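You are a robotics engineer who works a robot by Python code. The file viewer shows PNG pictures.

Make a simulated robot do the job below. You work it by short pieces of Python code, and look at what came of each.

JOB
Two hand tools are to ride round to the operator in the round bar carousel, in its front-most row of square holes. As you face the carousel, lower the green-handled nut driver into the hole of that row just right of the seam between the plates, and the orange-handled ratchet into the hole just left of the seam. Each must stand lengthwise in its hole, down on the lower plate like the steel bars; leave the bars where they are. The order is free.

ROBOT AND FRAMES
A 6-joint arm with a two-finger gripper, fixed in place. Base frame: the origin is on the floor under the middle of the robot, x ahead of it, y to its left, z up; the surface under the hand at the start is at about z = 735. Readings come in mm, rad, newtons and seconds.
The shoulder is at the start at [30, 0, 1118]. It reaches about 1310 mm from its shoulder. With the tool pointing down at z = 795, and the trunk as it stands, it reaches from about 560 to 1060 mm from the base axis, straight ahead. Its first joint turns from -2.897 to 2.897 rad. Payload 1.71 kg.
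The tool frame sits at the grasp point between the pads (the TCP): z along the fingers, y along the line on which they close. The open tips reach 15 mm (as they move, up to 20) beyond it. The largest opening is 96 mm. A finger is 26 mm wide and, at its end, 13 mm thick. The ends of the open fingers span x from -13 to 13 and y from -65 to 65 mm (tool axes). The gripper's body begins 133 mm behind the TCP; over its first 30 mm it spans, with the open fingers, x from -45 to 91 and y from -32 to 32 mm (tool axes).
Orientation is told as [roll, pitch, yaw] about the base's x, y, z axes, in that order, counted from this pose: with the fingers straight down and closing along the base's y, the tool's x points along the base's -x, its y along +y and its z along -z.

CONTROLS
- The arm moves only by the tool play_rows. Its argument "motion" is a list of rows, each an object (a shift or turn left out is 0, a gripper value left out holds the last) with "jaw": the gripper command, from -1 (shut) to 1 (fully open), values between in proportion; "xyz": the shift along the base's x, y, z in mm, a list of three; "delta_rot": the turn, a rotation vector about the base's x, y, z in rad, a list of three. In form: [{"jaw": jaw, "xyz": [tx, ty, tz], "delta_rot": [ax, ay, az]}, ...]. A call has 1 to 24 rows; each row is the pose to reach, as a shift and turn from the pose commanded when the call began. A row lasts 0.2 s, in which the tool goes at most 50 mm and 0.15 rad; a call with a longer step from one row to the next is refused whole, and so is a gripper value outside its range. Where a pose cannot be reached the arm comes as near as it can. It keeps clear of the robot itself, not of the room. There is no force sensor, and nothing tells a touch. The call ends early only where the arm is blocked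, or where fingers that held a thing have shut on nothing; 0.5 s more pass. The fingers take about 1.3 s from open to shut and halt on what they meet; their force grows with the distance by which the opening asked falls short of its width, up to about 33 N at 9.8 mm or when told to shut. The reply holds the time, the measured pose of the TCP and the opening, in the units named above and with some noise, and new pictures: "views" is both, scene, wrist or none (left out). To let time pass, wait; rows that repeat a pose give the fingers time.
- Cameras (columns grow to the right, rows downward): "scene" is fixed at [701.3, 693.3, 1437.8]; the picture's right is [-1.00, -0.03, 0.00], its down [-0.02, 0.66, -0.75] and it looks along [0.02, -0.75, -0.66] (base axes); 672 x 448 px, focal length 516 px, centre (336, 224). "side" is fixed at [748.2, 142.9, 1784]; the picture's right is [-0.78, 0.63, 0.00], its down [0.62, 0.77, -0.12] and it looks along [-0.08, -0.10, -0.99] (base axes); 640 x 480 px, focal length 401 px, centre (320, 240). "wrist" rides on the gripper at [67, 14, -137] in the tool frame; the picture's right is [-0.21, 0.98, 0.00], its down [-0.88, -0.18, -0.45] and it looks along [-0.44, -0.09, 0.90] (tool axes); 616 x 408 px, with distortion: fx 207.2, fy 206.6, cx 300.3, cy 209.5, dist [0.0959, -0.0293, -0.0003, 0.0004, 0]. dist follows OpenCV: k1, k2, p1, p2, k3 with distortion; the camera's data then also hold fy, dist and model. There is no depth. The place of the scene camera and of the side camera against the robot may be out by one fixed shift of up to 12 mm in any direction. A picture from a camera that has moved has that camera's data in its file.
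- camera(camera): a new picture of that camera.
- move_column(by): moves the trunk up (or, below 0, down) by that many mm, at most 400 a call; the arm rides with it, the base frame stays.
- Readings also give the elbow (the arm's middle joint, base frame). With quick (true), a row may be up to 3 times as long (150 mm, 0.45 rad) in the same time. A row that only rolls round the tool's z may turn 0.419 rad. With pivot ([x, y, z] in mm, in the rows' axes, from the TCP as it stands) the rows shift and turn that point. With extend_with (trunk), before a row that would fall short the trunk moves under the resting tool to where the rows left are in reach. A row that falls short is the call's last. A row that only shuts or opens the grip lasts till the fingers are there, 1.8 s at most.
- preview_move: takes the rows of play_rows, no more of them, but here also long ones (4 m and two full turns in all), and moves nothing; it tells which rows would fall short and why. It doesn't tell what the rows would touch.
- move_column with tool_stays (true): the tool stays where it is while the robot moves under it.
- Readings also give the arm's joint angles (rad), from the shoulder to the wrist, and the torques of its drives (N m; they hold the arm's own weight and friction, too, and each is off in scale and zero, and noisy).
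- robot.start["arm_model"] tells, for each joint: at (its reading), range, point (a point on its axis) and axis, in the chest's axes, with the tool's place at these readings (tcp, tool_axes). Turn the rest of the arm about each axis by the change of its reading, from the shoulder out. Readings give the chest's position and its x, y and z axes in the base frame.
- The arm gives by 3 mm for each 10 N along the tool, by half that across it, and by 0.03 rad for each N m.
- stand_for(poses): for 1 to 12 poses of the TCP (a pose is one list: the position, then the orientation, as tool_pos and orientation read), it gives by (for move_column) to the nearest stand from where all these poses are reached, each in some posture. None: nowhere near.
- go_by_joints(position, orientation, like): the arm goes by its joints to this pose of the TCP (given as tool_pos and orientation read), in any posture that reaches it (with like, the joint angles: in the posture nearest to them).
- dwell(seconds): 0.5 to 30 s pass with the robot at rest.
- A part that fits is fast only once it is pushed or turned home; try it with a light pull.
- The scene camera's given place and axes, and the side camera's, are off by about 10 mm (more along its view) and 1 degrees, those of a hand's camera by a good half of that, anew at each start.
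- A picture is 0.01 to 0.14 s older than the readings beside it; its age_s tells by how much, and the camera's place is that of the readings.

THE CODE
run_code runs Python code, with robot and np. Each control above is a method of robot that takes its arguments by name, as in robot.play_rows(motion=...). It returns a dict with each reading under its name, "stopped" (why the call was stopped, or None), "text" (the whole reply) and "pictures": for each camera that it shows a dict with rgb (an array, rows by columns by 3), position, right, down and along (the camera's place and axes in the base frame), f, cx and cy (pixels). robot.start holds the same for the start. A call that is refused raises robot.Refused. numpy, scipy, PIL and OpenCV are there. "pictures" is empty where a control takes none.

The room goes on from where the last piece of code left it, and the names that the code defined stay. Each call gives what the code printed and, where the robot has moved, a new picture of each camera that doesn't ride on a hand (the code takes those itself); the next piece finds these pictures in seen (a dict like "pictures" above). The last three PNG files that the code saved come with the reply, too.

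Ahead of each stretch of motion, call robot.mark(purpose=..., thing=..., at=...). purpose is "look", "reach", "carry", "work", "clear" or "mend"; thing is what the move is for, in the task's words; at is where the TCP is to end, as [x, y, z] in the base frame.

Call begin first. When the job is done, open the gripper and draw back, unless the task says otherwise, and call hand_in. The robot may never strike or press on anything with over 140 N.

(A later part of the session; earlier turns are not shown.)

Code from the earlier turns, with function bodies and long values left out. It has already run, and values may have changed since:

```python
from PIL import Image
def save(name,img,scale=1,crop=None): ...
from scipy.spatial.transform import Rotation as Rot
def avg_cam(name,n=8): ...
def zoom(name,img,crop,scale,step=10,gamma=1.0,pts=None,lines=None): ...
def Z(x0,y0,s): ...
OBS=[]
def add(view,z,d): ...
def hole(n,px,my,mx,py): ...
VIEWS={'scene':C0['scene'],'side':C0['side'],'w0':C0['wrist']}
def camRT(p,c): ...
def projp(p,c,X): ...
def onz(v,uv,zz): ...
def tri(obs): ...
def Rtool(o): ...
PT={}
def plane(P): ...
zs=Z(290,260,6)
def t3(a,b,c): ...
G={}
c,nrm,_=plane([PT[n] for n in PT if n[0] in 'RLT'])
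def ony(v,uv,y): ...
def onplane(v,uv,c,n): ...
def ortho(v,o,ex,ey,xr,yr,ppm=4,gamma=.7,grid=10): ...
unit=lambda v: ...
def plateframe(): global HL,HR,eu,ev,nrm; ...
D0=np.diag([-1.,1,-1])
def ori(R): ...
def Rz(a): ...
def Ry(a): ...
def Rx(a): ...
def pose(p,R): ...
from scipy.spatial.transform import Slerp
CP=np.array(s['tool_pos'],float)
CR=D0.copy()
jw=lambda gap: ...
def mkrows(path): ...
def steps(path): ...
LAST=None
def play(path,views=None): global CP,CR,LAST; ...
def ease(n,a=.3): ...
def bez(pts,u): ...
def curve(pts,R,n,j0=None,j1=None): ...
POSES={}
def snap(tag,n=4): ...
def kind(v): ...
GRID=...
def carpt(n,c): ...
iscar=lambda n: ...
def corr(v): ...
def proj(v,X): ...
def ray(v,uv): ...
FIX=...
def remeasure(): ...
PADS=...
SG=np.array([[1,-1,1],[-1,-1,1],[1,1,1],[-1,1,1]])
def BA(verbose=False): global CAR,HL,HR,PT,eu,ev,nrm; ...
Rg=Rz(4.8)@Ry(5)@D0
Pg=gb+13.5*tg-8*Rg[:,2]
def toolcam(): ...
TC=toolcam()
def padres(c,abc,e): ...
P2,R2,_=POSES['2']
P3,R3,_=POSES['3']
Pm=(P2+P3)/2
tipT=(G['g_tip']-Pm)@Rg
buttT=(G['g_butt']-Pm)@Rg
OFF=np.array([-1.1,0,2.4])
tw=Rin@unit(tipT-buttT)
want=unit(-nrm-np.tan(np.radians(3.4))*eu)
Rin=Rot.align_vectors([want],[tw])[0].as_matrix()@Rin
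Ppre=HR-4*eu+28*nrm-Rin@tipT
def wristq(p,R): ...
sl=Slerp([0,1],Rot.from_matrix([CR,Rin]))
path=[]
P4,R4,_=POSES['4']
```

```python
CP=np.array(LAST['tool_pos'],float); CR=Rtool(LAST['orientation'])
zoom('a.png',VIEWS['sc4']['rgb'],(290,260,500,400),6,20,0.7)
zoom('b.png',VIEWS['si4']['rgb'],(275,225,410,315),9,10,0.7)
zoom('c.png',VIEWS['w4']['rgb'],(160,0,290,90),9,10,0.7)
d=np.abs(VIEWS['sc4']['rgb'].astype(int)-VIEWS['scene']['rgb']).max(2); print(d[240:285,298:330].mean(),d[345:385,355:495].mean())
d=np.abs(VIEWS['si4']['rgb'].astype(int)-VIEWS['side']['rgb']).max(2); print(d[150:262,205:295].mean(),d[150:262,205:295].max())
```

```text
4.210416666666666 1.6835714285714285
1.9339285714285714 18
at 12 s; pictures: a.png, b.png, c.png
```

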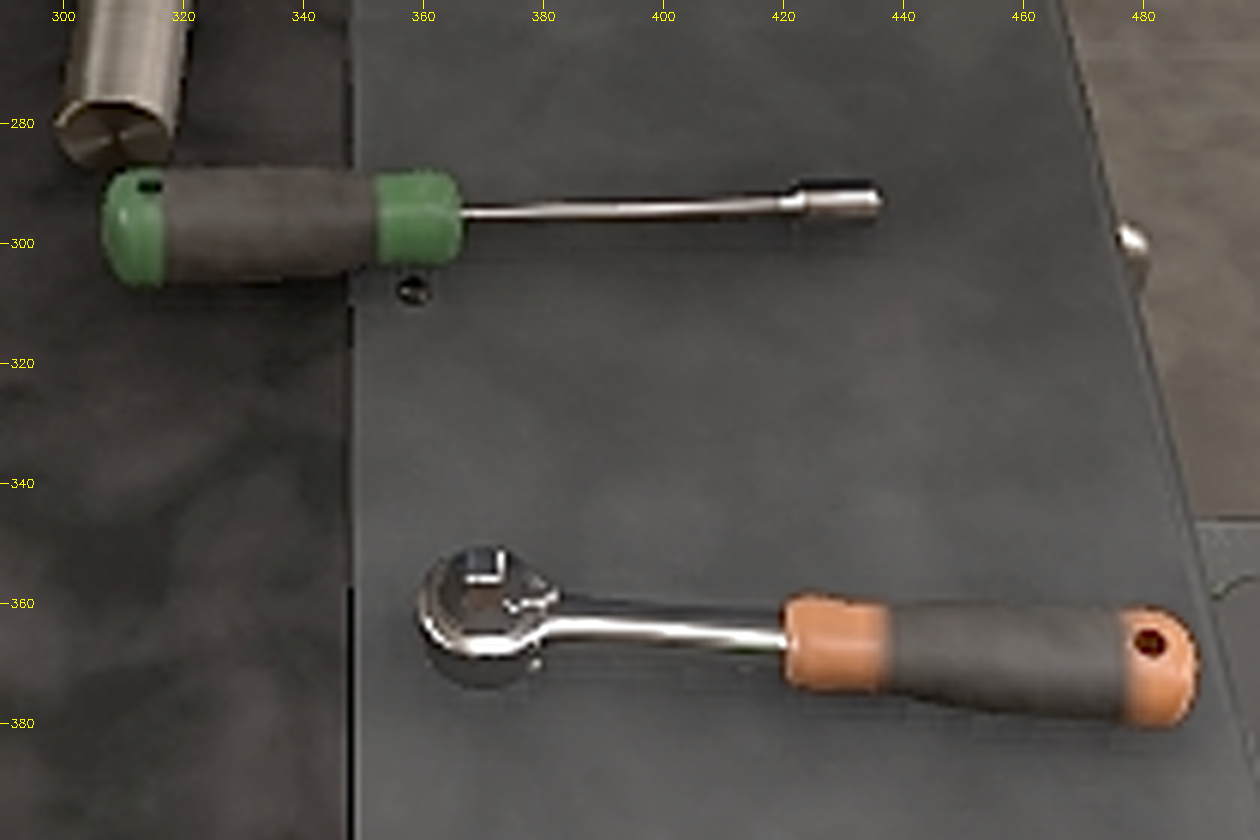

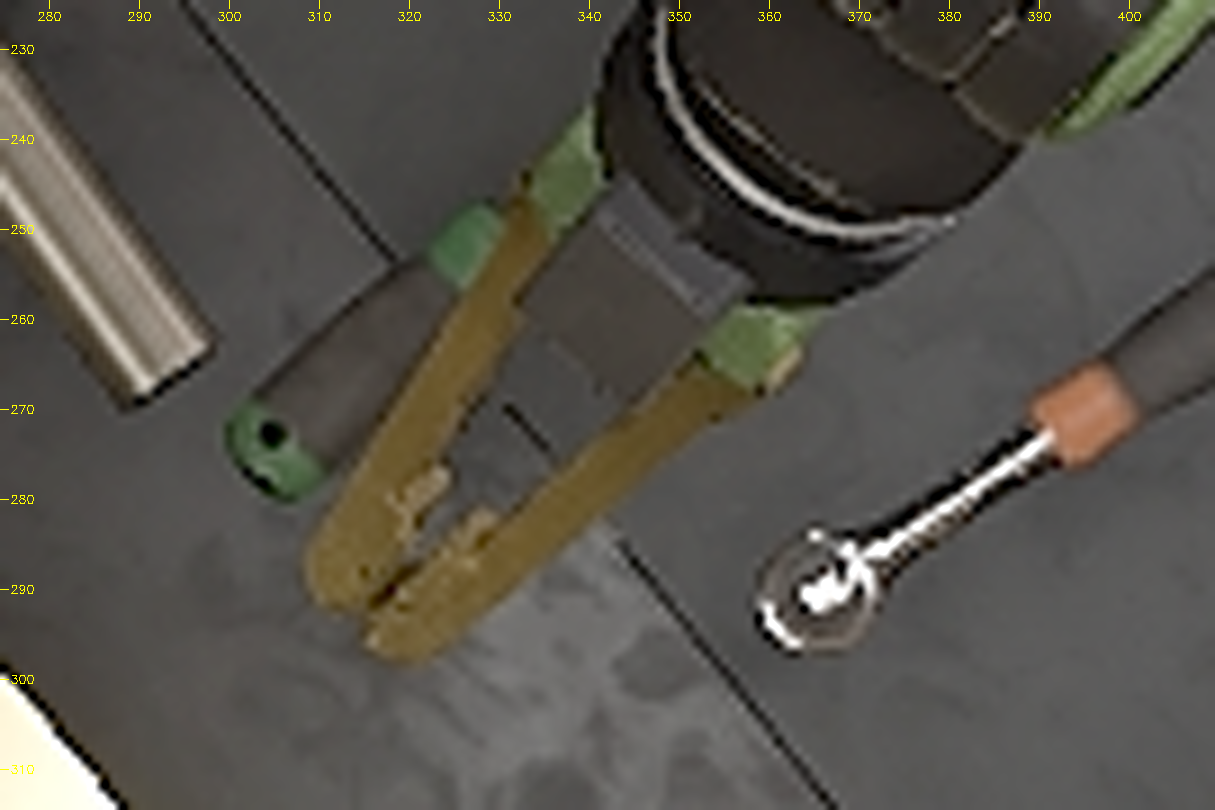

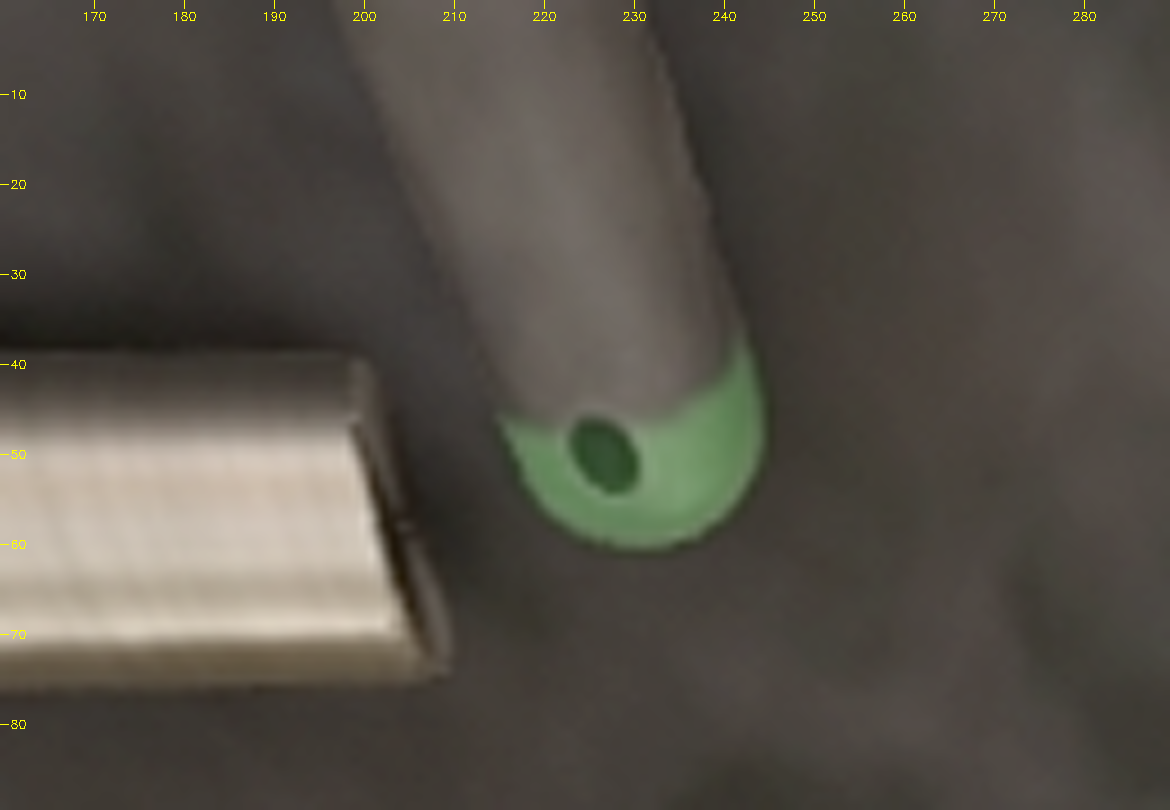

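```python
add('sc4',zs,dict(gh2=(150,187)))
add('si4',Z(275,225,9),dict(gh2=(271,433)))
add('w4',Z(160,0,9),dict(gh2=(604,455)))
print(tri([(v,uv) for v,m,uv in OBS if m=='gh2']))
for n,p,zz in [('butt',(101,228),751.5),('neck',(463,215),747.5),('tip',(882,202),741.4)]: print(n,onz('sc4',zs(*p),zz))
ims=[ortho(v,[0,0,750],[1,0,0],[0,-1,0],(600,790),(-115,-40),6) for v in ['w4','si4','sc4']]
Image.fromarray(np.vstack(ims)).save('a.png')
zoom('b.png',VIEWS['w4']['rgb'],(100,110,330,350),5,20,0.8)
zoom('c.png',VIEWS['w4']['rgb'],(290,110,520,350),5,20,0.8)
```

```text
(array([742.97,  86.82, 764.71]), [array([-0.2, -0.1]), array([0.2, 0.3]), array([-0.8, -0.4])])
butt [757.35  91.39 751.5 ]
neck [650.58  82.05 747.5 ]
tip [524.36  70.61 741.4 ]
at 12 s; pictures: a.png, b.png, c.png
```

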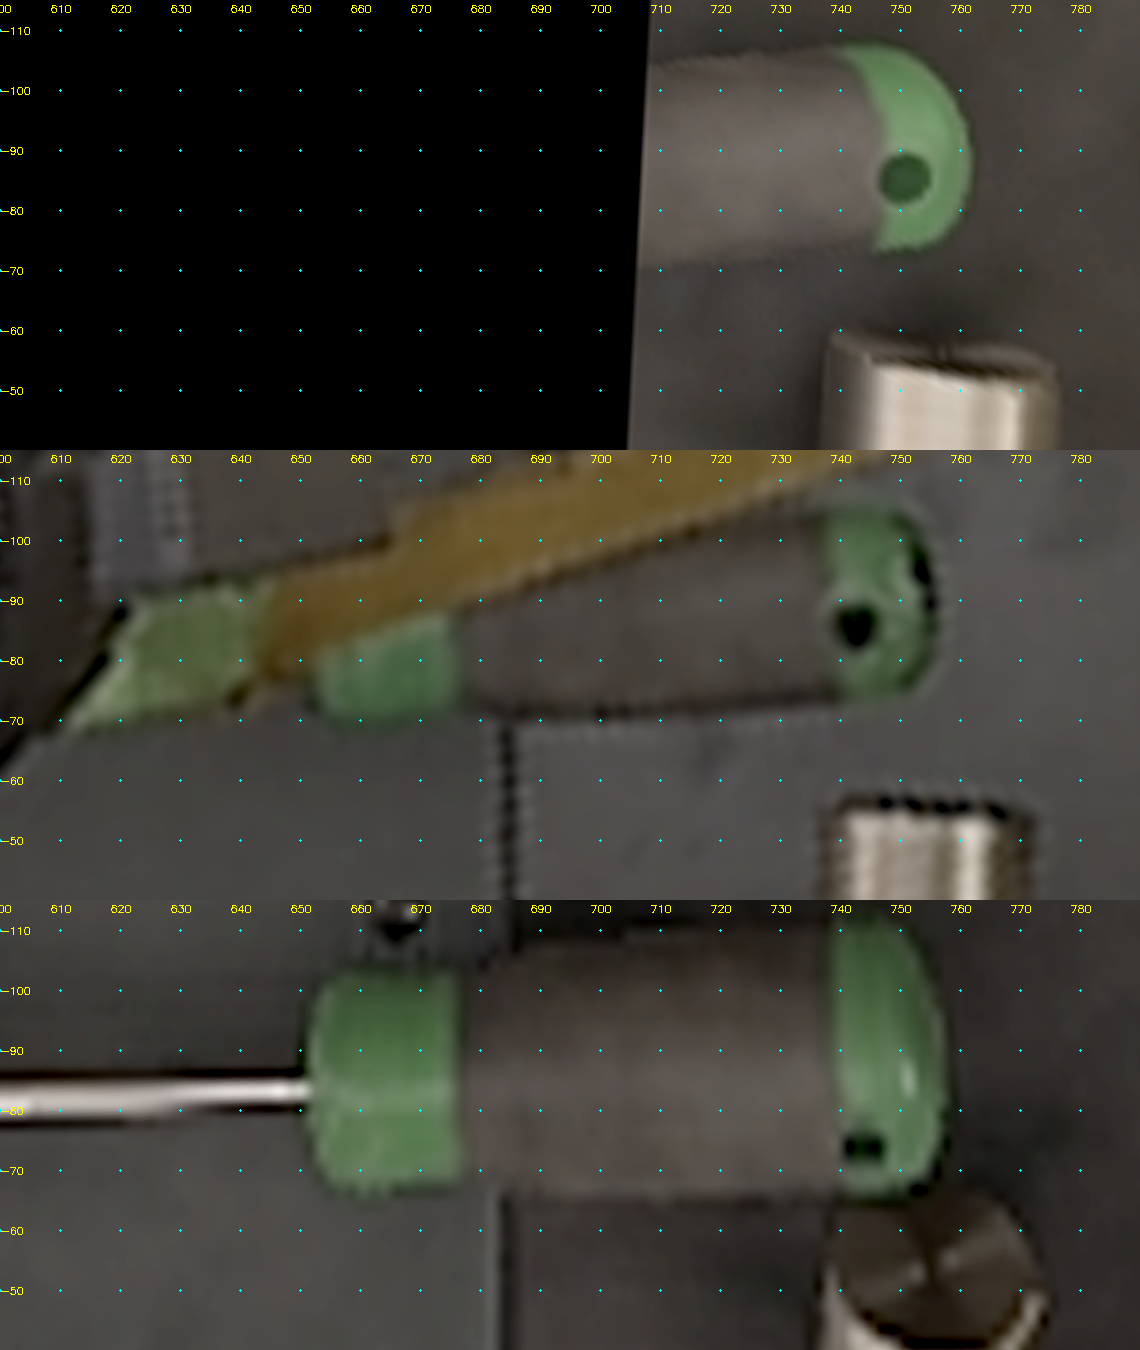

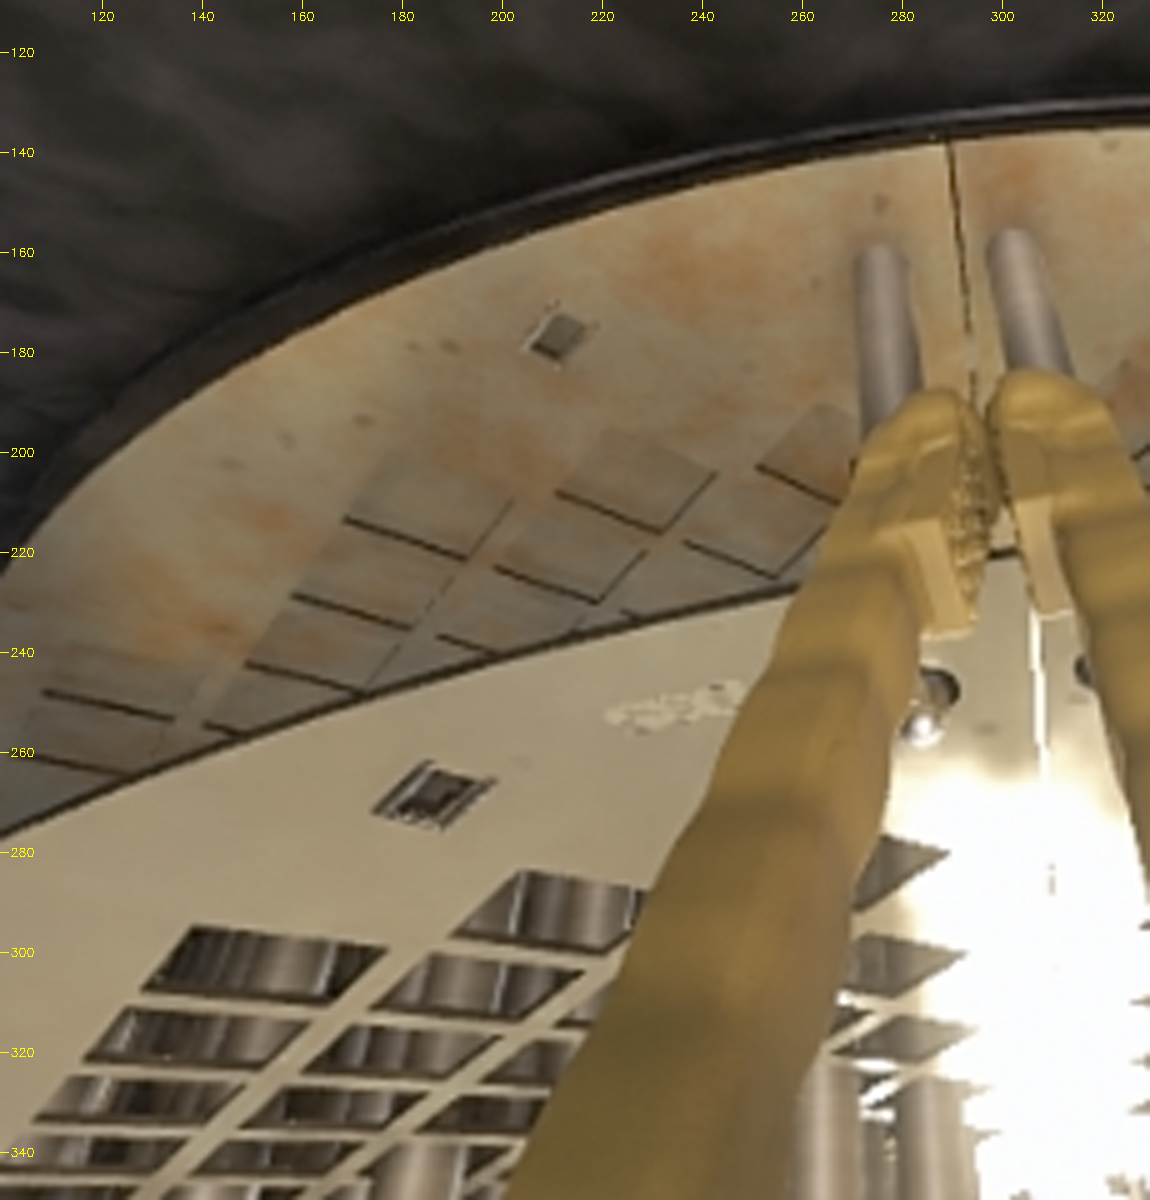

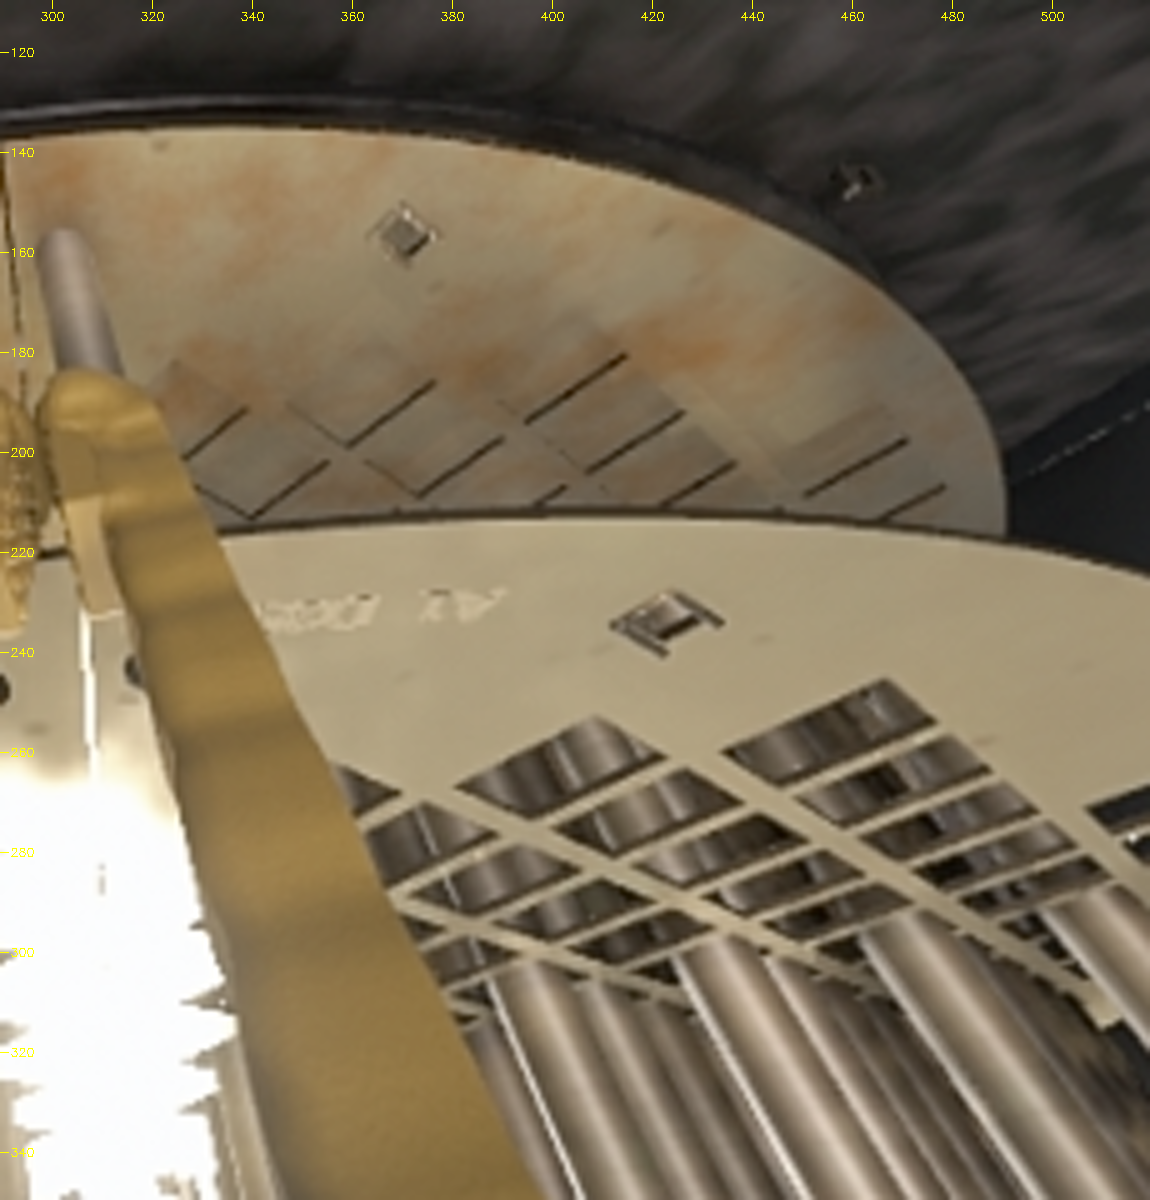

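```python
GRID['R5']=(0,4,-1)
add('w4',Z(100,110,5),{'low_seam':(948,143),'pR_my':(755,464),'pR2_my':(554,491),'pR2_px':(662,533),'pR2_py':(717,472),'pR5_my':(341,520),'pR5_px':(466,559),
  'R5_mx':(190,924),'R5_py':(389,948),'R5_px':(331,1005),'R5_my':(139,993),'R2_mx':(521,869),'R2_my':(451,937),'R2_px':(603,956)})
add('w4',Z(290,110,5),{'low_slotL':(404,235),'pL_py':(248,409),'pL2_py':(436,382),'pL2_px':(349,448),'pL5_py':(628,356),'pL5_px':(526,424),
  'L_py':(402,793),'L2_my':(454,787),'L2_mx':(595,715),'L2_py':(668,757),'L2_px':(519,821),'L5_my':(720,752),'L5_mx':(886,678),'L5_py':(939,721),'L5_px':(775,788)})
TC=toolcam()
BA(); print(PT['gh2']); remeasure()
def tortho(v,tag,o,ex,ey,xr,yr,ppm,**k):
    P,R,_=POSES[tag]; return ortho(v,P+R@np.array(o,float),R@np.array(ex,float),R@np.array(ey,float),xr,yr,ppm,**k)
Image.fromarray(tortho('si4','4',[0,0,0],[0,0,1],[0,1,0],(-150,35),(-50,50),7)).save('a.png')
Image.fromarray(tortho('sc4','4',[0,14,0],[1,0,0],[0,0,1],(-70,120),(-220,35),4)).save('b.png')
```

```text
[[  66.33   13.19 -138.16]
 [  66.75   14.79 -138.55]
 [  66.63   14.87 -136.71]
 [  67.13   15.01 -136.17]
 [  65.58   15.31 -134.82]]
scene [ 5.84 -3.91 -6.91] [0.75 0.45 0.78] sd [2.54 1.48 1.5 ] [0.08 0.17 0.1 ]
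side [-2.95  3.93 -1.17] [0.55 0.49 0.03] sd [2.72 1.87 1.78] [0.11 0.18 0.11]
wrist [2.68 0.81 1.94] [ 0.27 -0.41  0.68] sd [0.3  0.91 1.09] [0.18 0.11 0.11]
w0 [0.18 0.2  0.49] [ 0.04 -0.03  0.05] sd [0.58 0.56 0.61] [0.09 0.08 0.07]
w1 [ 0.02 -0.55  0.31] [ 0.07  0.06 -0.08] sd [0.44 0.51 0.47] [0.09 0.08 0.07]
w2 [-0.19 -0.11 -0.01] [-0.   -0.03  0.03] sd [0.46 0.49 0.5 ] [0.11 0.11 0.1 ]
w4 [ 0.04  0.47 -0.88] [-0.09 -0.03 -0.03] sd [0.47 0.58 0.64] [0.09 0.09 0.08]
CAR [964.79 149.41 999.5 ] [  0.05 -16.25  -0.14] [ 36.1   44.4   67.57 196.46] sd [0.83 0.71 1.56 0.   0.   0.   0.08 0.09 0.14 0.48]
pads [  8.67  29.07 -20.68   8.74  41.25 -23.23   8.35  25.35 -20.87]
cost 103.50954767858474 292 HR [964.64  81.84 999.42] HL [964.95 216.98 999.58]
S1 [665.51  99.98 735.45] sd [0.79 0.56 1.35]
T_seam [823.84 150.01 957.98] sd [0.74 0.61 1.38]
barend [755.36  54.46 752.03] sd [0.97 1.2  1.95]
drive [650.4 218.1 766.9] sd [0.72 0.58 1.47]
gh [745.75 163.4  765.1 ] sd [0.72 0.49 1.42]
oh [480.24 234.36 758.43] sd [0.81 0.82 1.41]
sign [ 716.24 -365.7   733.85] sd [1.44 1.2  1.88]
res w1 pL_my [-1.25 -0.55]
res w4 L2_px [2.3 0. ]
[743.36  86.48 765.25]
g_butt [759.21 168.3  752.57] [array([0.5, 0. ]), array([-0.1,  0.2]), array([-0.1,  0.2])]
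g_neck [654.21 159.55 748.66] [array([ 0.1, -0. ]), array([-0.,  0.])]
g_tip [528.38 148.87 742.32] [array([-0.4,  0. ]), array([ 0.2, -0.2])]
o_butt [465.48 236.77 750.32] [array([ 0.8, -0.1]), array([-0.4,  0.3])]
o_neck [570.6  226.28 745.44] [array([0.7, 0.2]), array([-0.2, -0. ]), array([0. , 0.4])]
o_headc [650.06 218.53 745.12] [array([ 0. , -0.1]), array([-0.3,  0.2]), array([ 0.2, -0.4])]
o_end [667.05 216.77 743.83] [array([ 0.1, -0. ]), array([-0.,  0.])]
at 12 s; pictures: a.png, b.png
```

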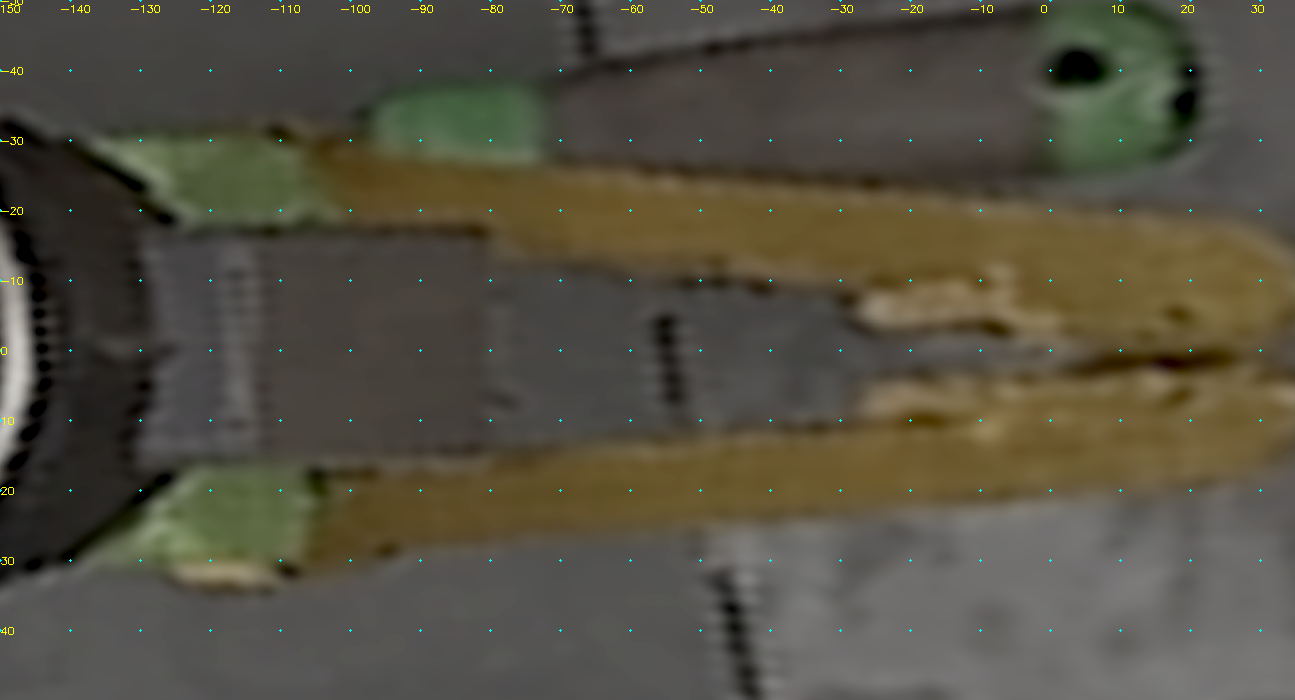

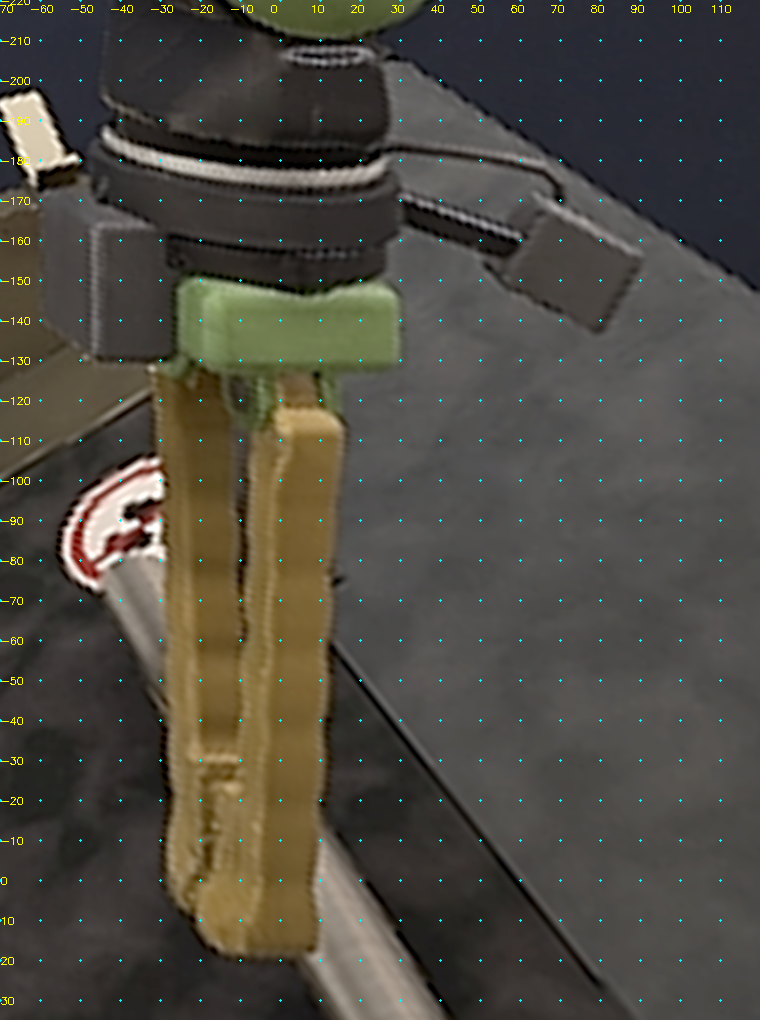

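```python
OBS=[o for o in OBS if not (o[0]=='w4' and o[1]=='L2_px')]
gb=np.array([756.6,90.4,752.0]); gt=np.array([525.2,70.3,741.8]); tg=unit(gt-gb)
Rg=Rz(5.0)@Ry(11)@D0
Pg=gb+33*tg-4.5*Rg[:,2]; print(Pg,Rg[:,2])
Pa=Pg+[-4,0,48]
path=curve([(722,110,930),Pa+[-2,0,45],Pa],Rg,14)
path=[(p,R,jw(44)) for p,R,_ in path]
print([a.max() for a in steps(path)],robot.preview_move(motion=mkrows(path))['text'])
robot.mark(purpose='mend',thing='green-handled nut driver',at=[float(x) for x in Pg])
r=play(path); snap('5')
P5,R5,_=POSES['5']
ims=[ortho(v,[0,0,750.5],[1,0,0],[0,-1,0],(600,790),(-135,-30),6) for v in ['w5']]
Image.fromarray(np.vstack(ims)).save('a.png')
print((VIEWS['w5']['position']-P5)@R5)
```

```text
[724.61  87.62 754.97] [-0.19 -0.02 -0.98]
[np.float64(21.522041678463797), np.float64(0.08710357257286062)] every row is in reach
clock: 14.8
tool_pos: [721.1, 89.4, 803.1]
orientation: [0.004, 0.195, 0.086]
finger_gap: 43.6
joint angles: [-0.127, 0.852, 0.0, 2.559, 0.01, 1.751, 0.04]
joint torques: [-1.17, -41.98, 1.3, -12.11, 0.23, 0.14, -0.33]
elbow: [400.7, 50.4, 1448.0]
joints allow a turn about the tool's z of: [2.967, -2.967]
trunk travel left (down, up): [-285.0, 105.0]
chest position: [18.8, 0.9, 1117.9]
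chest axes: [[0.9999, 0.0, -0.0161], [0.0, 1.0, 0.0], [0.0161, 0.0, 0.9999]]
err [0.49 1.78 0.13] [ 0.21  0.19 -0.12]
[  66.07   13.36 -138.67]
at 15 s; pictures: scene, side, a.png
```

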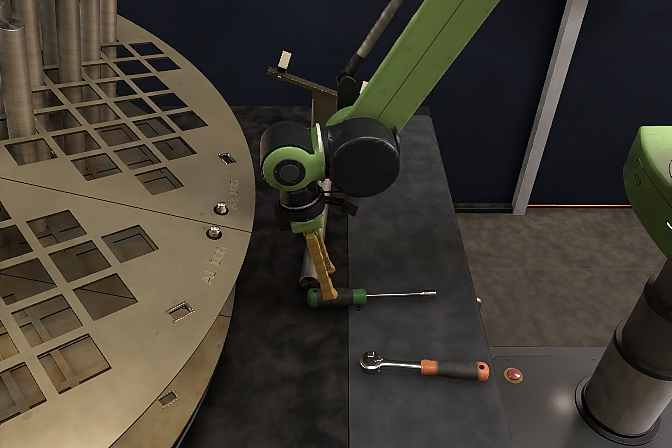

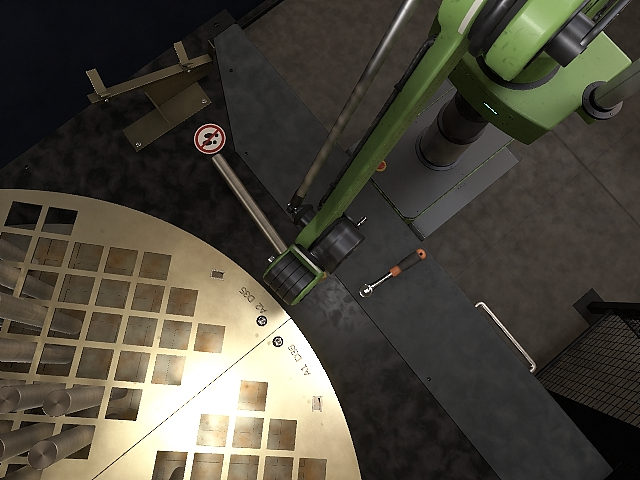

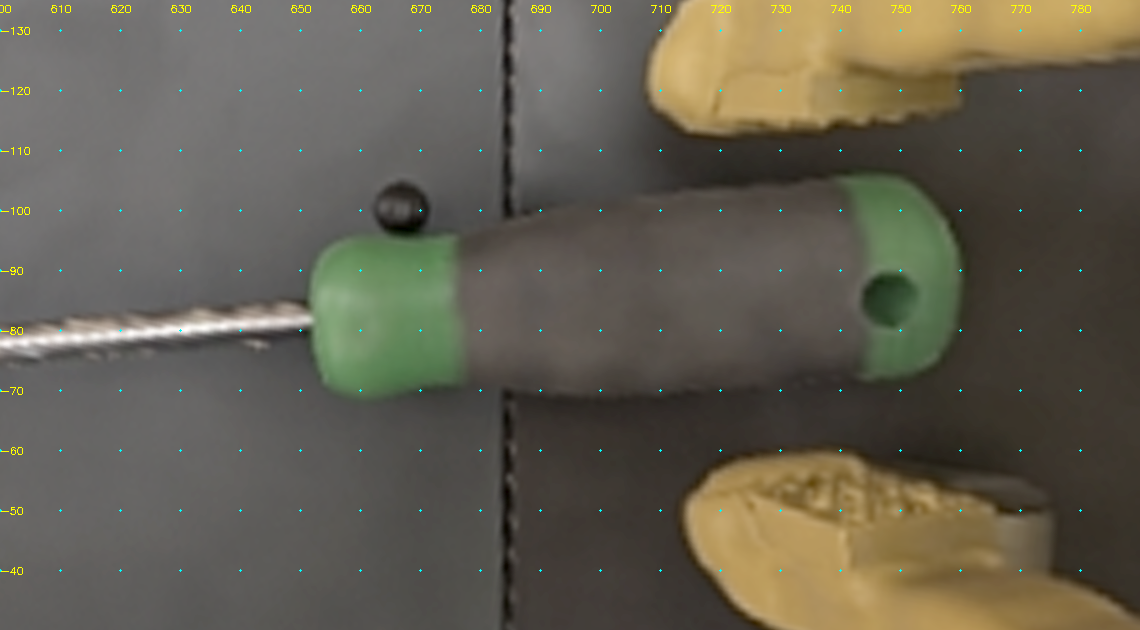

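```python
OFF=np.array([1.0,1.5,.7])
Pg=np.array([724.3,87.4,756.2])
path=curve([Pg-OFF+[-2,0,15],Pg-OFF],Rg,6)
robot.mark(purpose='mend',thing='green-handled nut driver',at=[float(x) for x in Pg])
r=play(path); snap('6')
def wt(tag,name,z=6,xr=(-50,130),yr=(-55,45)):
    VIEWS['wT']={**TC,'rgb':VIEWS['w'+tag]['rgb']}
    Image.fromarray(ortho('wT',[0,0,z],[1,0,0],[0,1,0],xr,yr,7)).save(name)
wt('6','a.png')
zoom('b.png',VIEWS['sc6']['rgb'],(280,240,400,340),9,10,.7)
```

```text
clock: 16.4
tool_pos: [724.3, 86.9, 756.3]
orientation: [0.002, 0.195, 0.086]
finger_gap: 43.6
joint angles: [-0.122, 0.937, 0.0, 2.616, 0.009, 1.751, 0.037]
joint torques: [-1.2, -41.94, 1.26, -10.75, 0.17, -0.03, -0.25]
elbow: [427.9, 47.0, 1414.0]
joints allow a turn about the tool's z of: [2.967, -2.967]
trunk travel left (down, up): [-285.0, 105.0]
chest position: [18.6, 0.9, 1117.9]
chest axes: [[0.9999, 0.0, -0.0159], [0.0, 1.0, 0.0], [0.0159, 0.0, 0.9999]]
err [1.  1.  0.8] [ 0.1   0.18 -0.09]
at 16 s; pictures: scene, side, a.png, b.png
```

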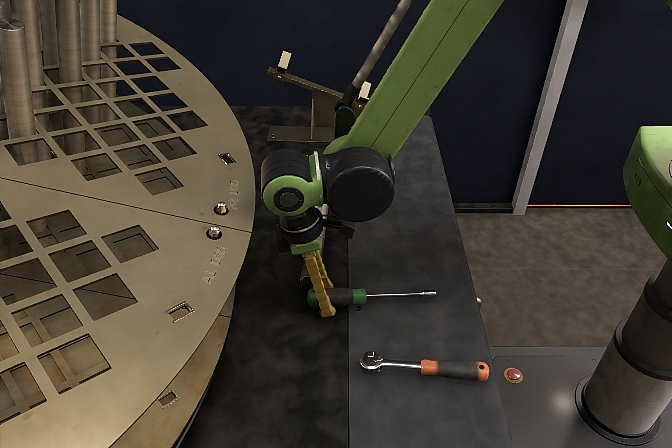

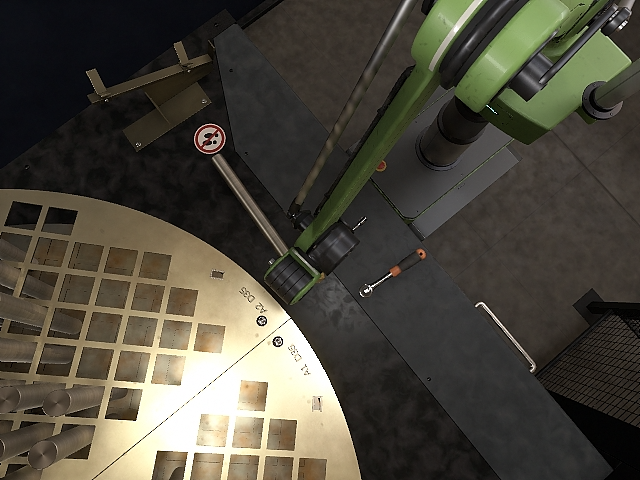

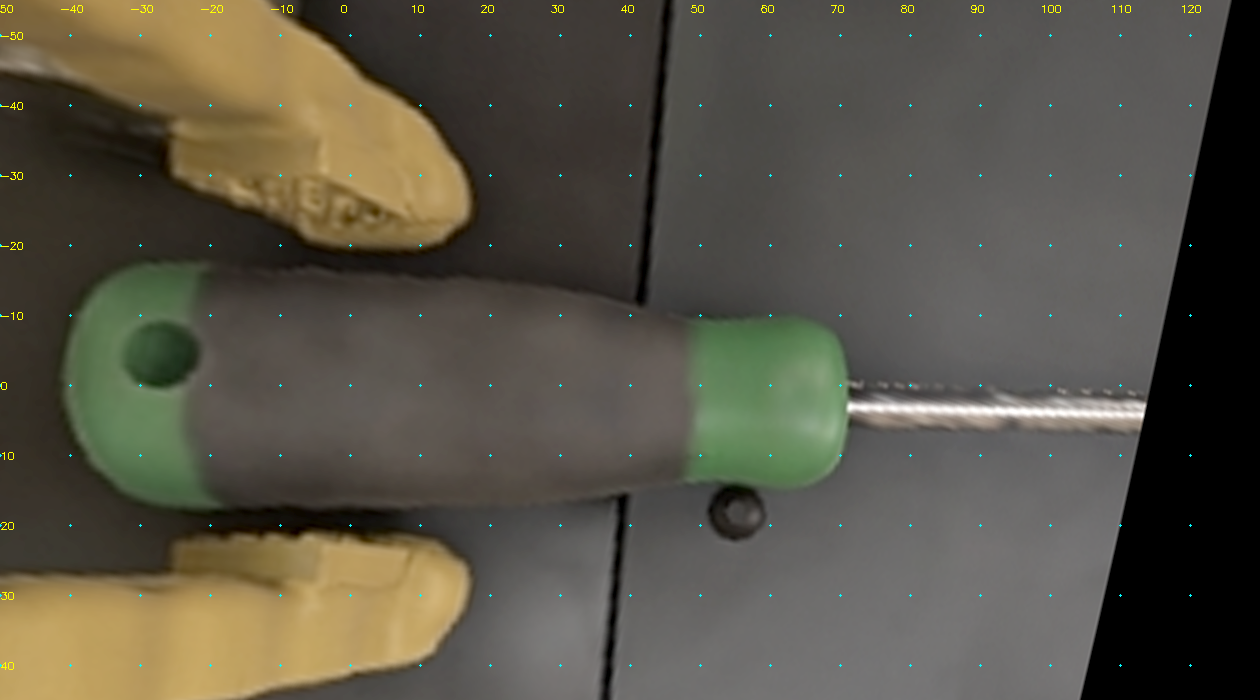

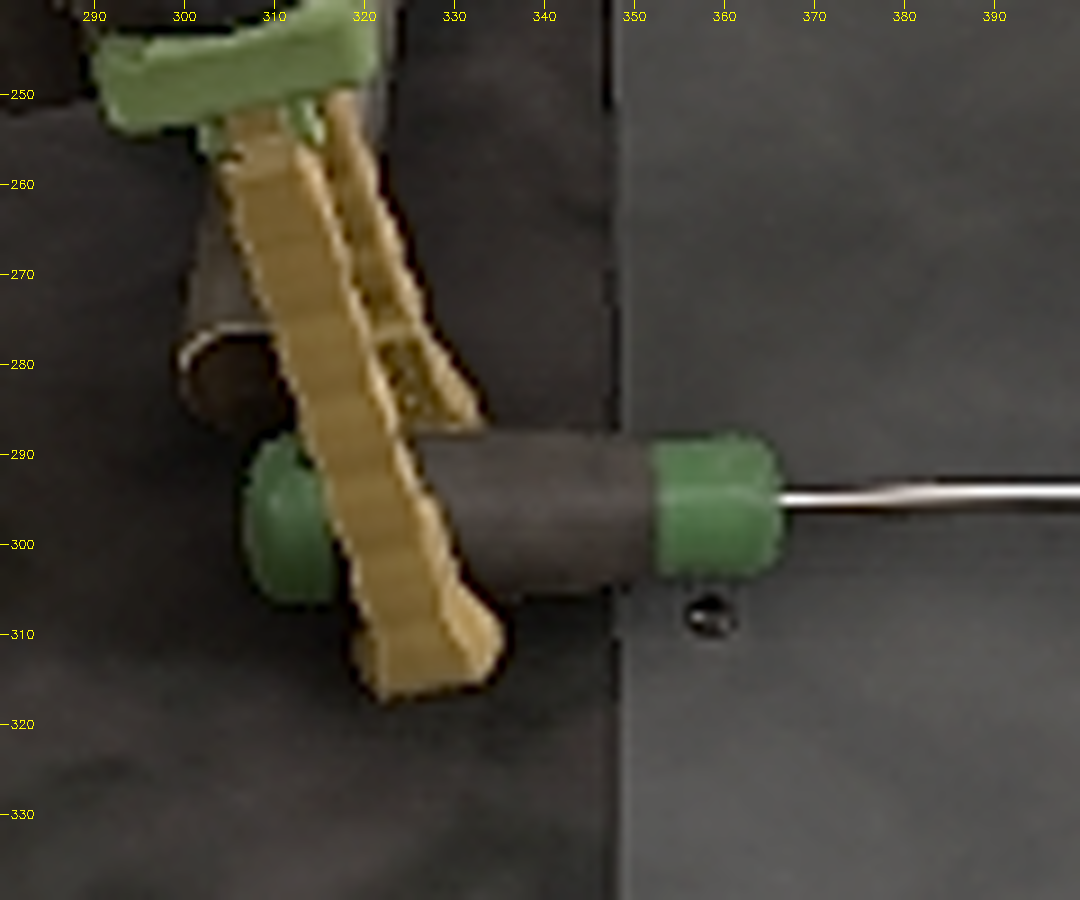

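```python
robot.mark(purpose='mend',thing='green-handled nut driver',at=[float(x) for x in Pg])
r=play([(CP,CR,-1)]); snap('7'); wt('7','a.png')
tipT=(gt-Pg)@Rg; buttT=(gb-Pg)@Rg; print(tipT,buttT)
robot.mark(purpose='carry',thing='green-handled nut driver',at=[float(x) for x in HR+18*nrm-12*eu])
path=curve([CP+[-1,0,25]],Ry(-2)@CR,4)
r=play([(p,R,-1) for p,R,_ in path]); snap('8'); wt('8','b.png')
P8,R8,_=POSES['8']
zoom('c.png',VIEWS['sc8']['rgb'],(280,240,460,340),7,10,.7,pts=proj('sc8',[P8+R8@tipT,P8+R8@buttT]))
```

```text
clock: 17.3
tool_pos: [724.0, 87.3, 756.1]
orientation: [0.001, 0.19, 0.088]
finger_gap: 32.0
joint angles: [-0.124, 0.935, 0.0, 2.618, 0.005, 1.745, 0.038]
joint torques: [-1.17, -42.53, 0.62, -11.21, 0.07, 0.38, -0.29]
elbow: [427.5, 52.4, 1413.5]
joints allow a turn about the tool's z of: [2.967, -2.967]
trunk travel left (down, up): [-285.0, 105.0]
chest position: [18.6, 0.9, 1117.9]
chest axes: [[0.9999, 0.0, -0.0159], [0.0, 1.0, 0.0], [0.0159, 0.0, 0.9999]]
err [0.7 1.4 0.6] [ 0.07 -0.11  0.03]
[193.41   0.32  52.27] [-32.64   0.17  -2.07]
clock: 18.5
tool_pos: [722.8, 85.2, 781.5]
orientation: [-0.003, 0.158, 0.086]
finger_gap: 32.0
joint angles: [-0.124, 0.88, 0.0, 2.601, 0.003, 1.714, 0.038]
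joint torques: [-1.23, -41.76, 1.19, -10.82, 0.15, -0.01, -0.27]
elbow: [409.3, 48.3, 1437.0]
joints allow a turn about the tool's z of: [2.967, -2.967]
trunk travel left (down, up): [-285.0, 105.0]
chest position: [18.5, 1.0, 1117.9]
chest axes: [[0.9999, 0.0, -0.0158], [0.0, 1.0, -0.0001], [0.0158, 0.0001, 0.9999]]
err [ 0.5 -0.7  1. ] [ 0.    0.05 -0.04]
at 19 s; pictures: scene, side, a.png, b.png, c.png
```

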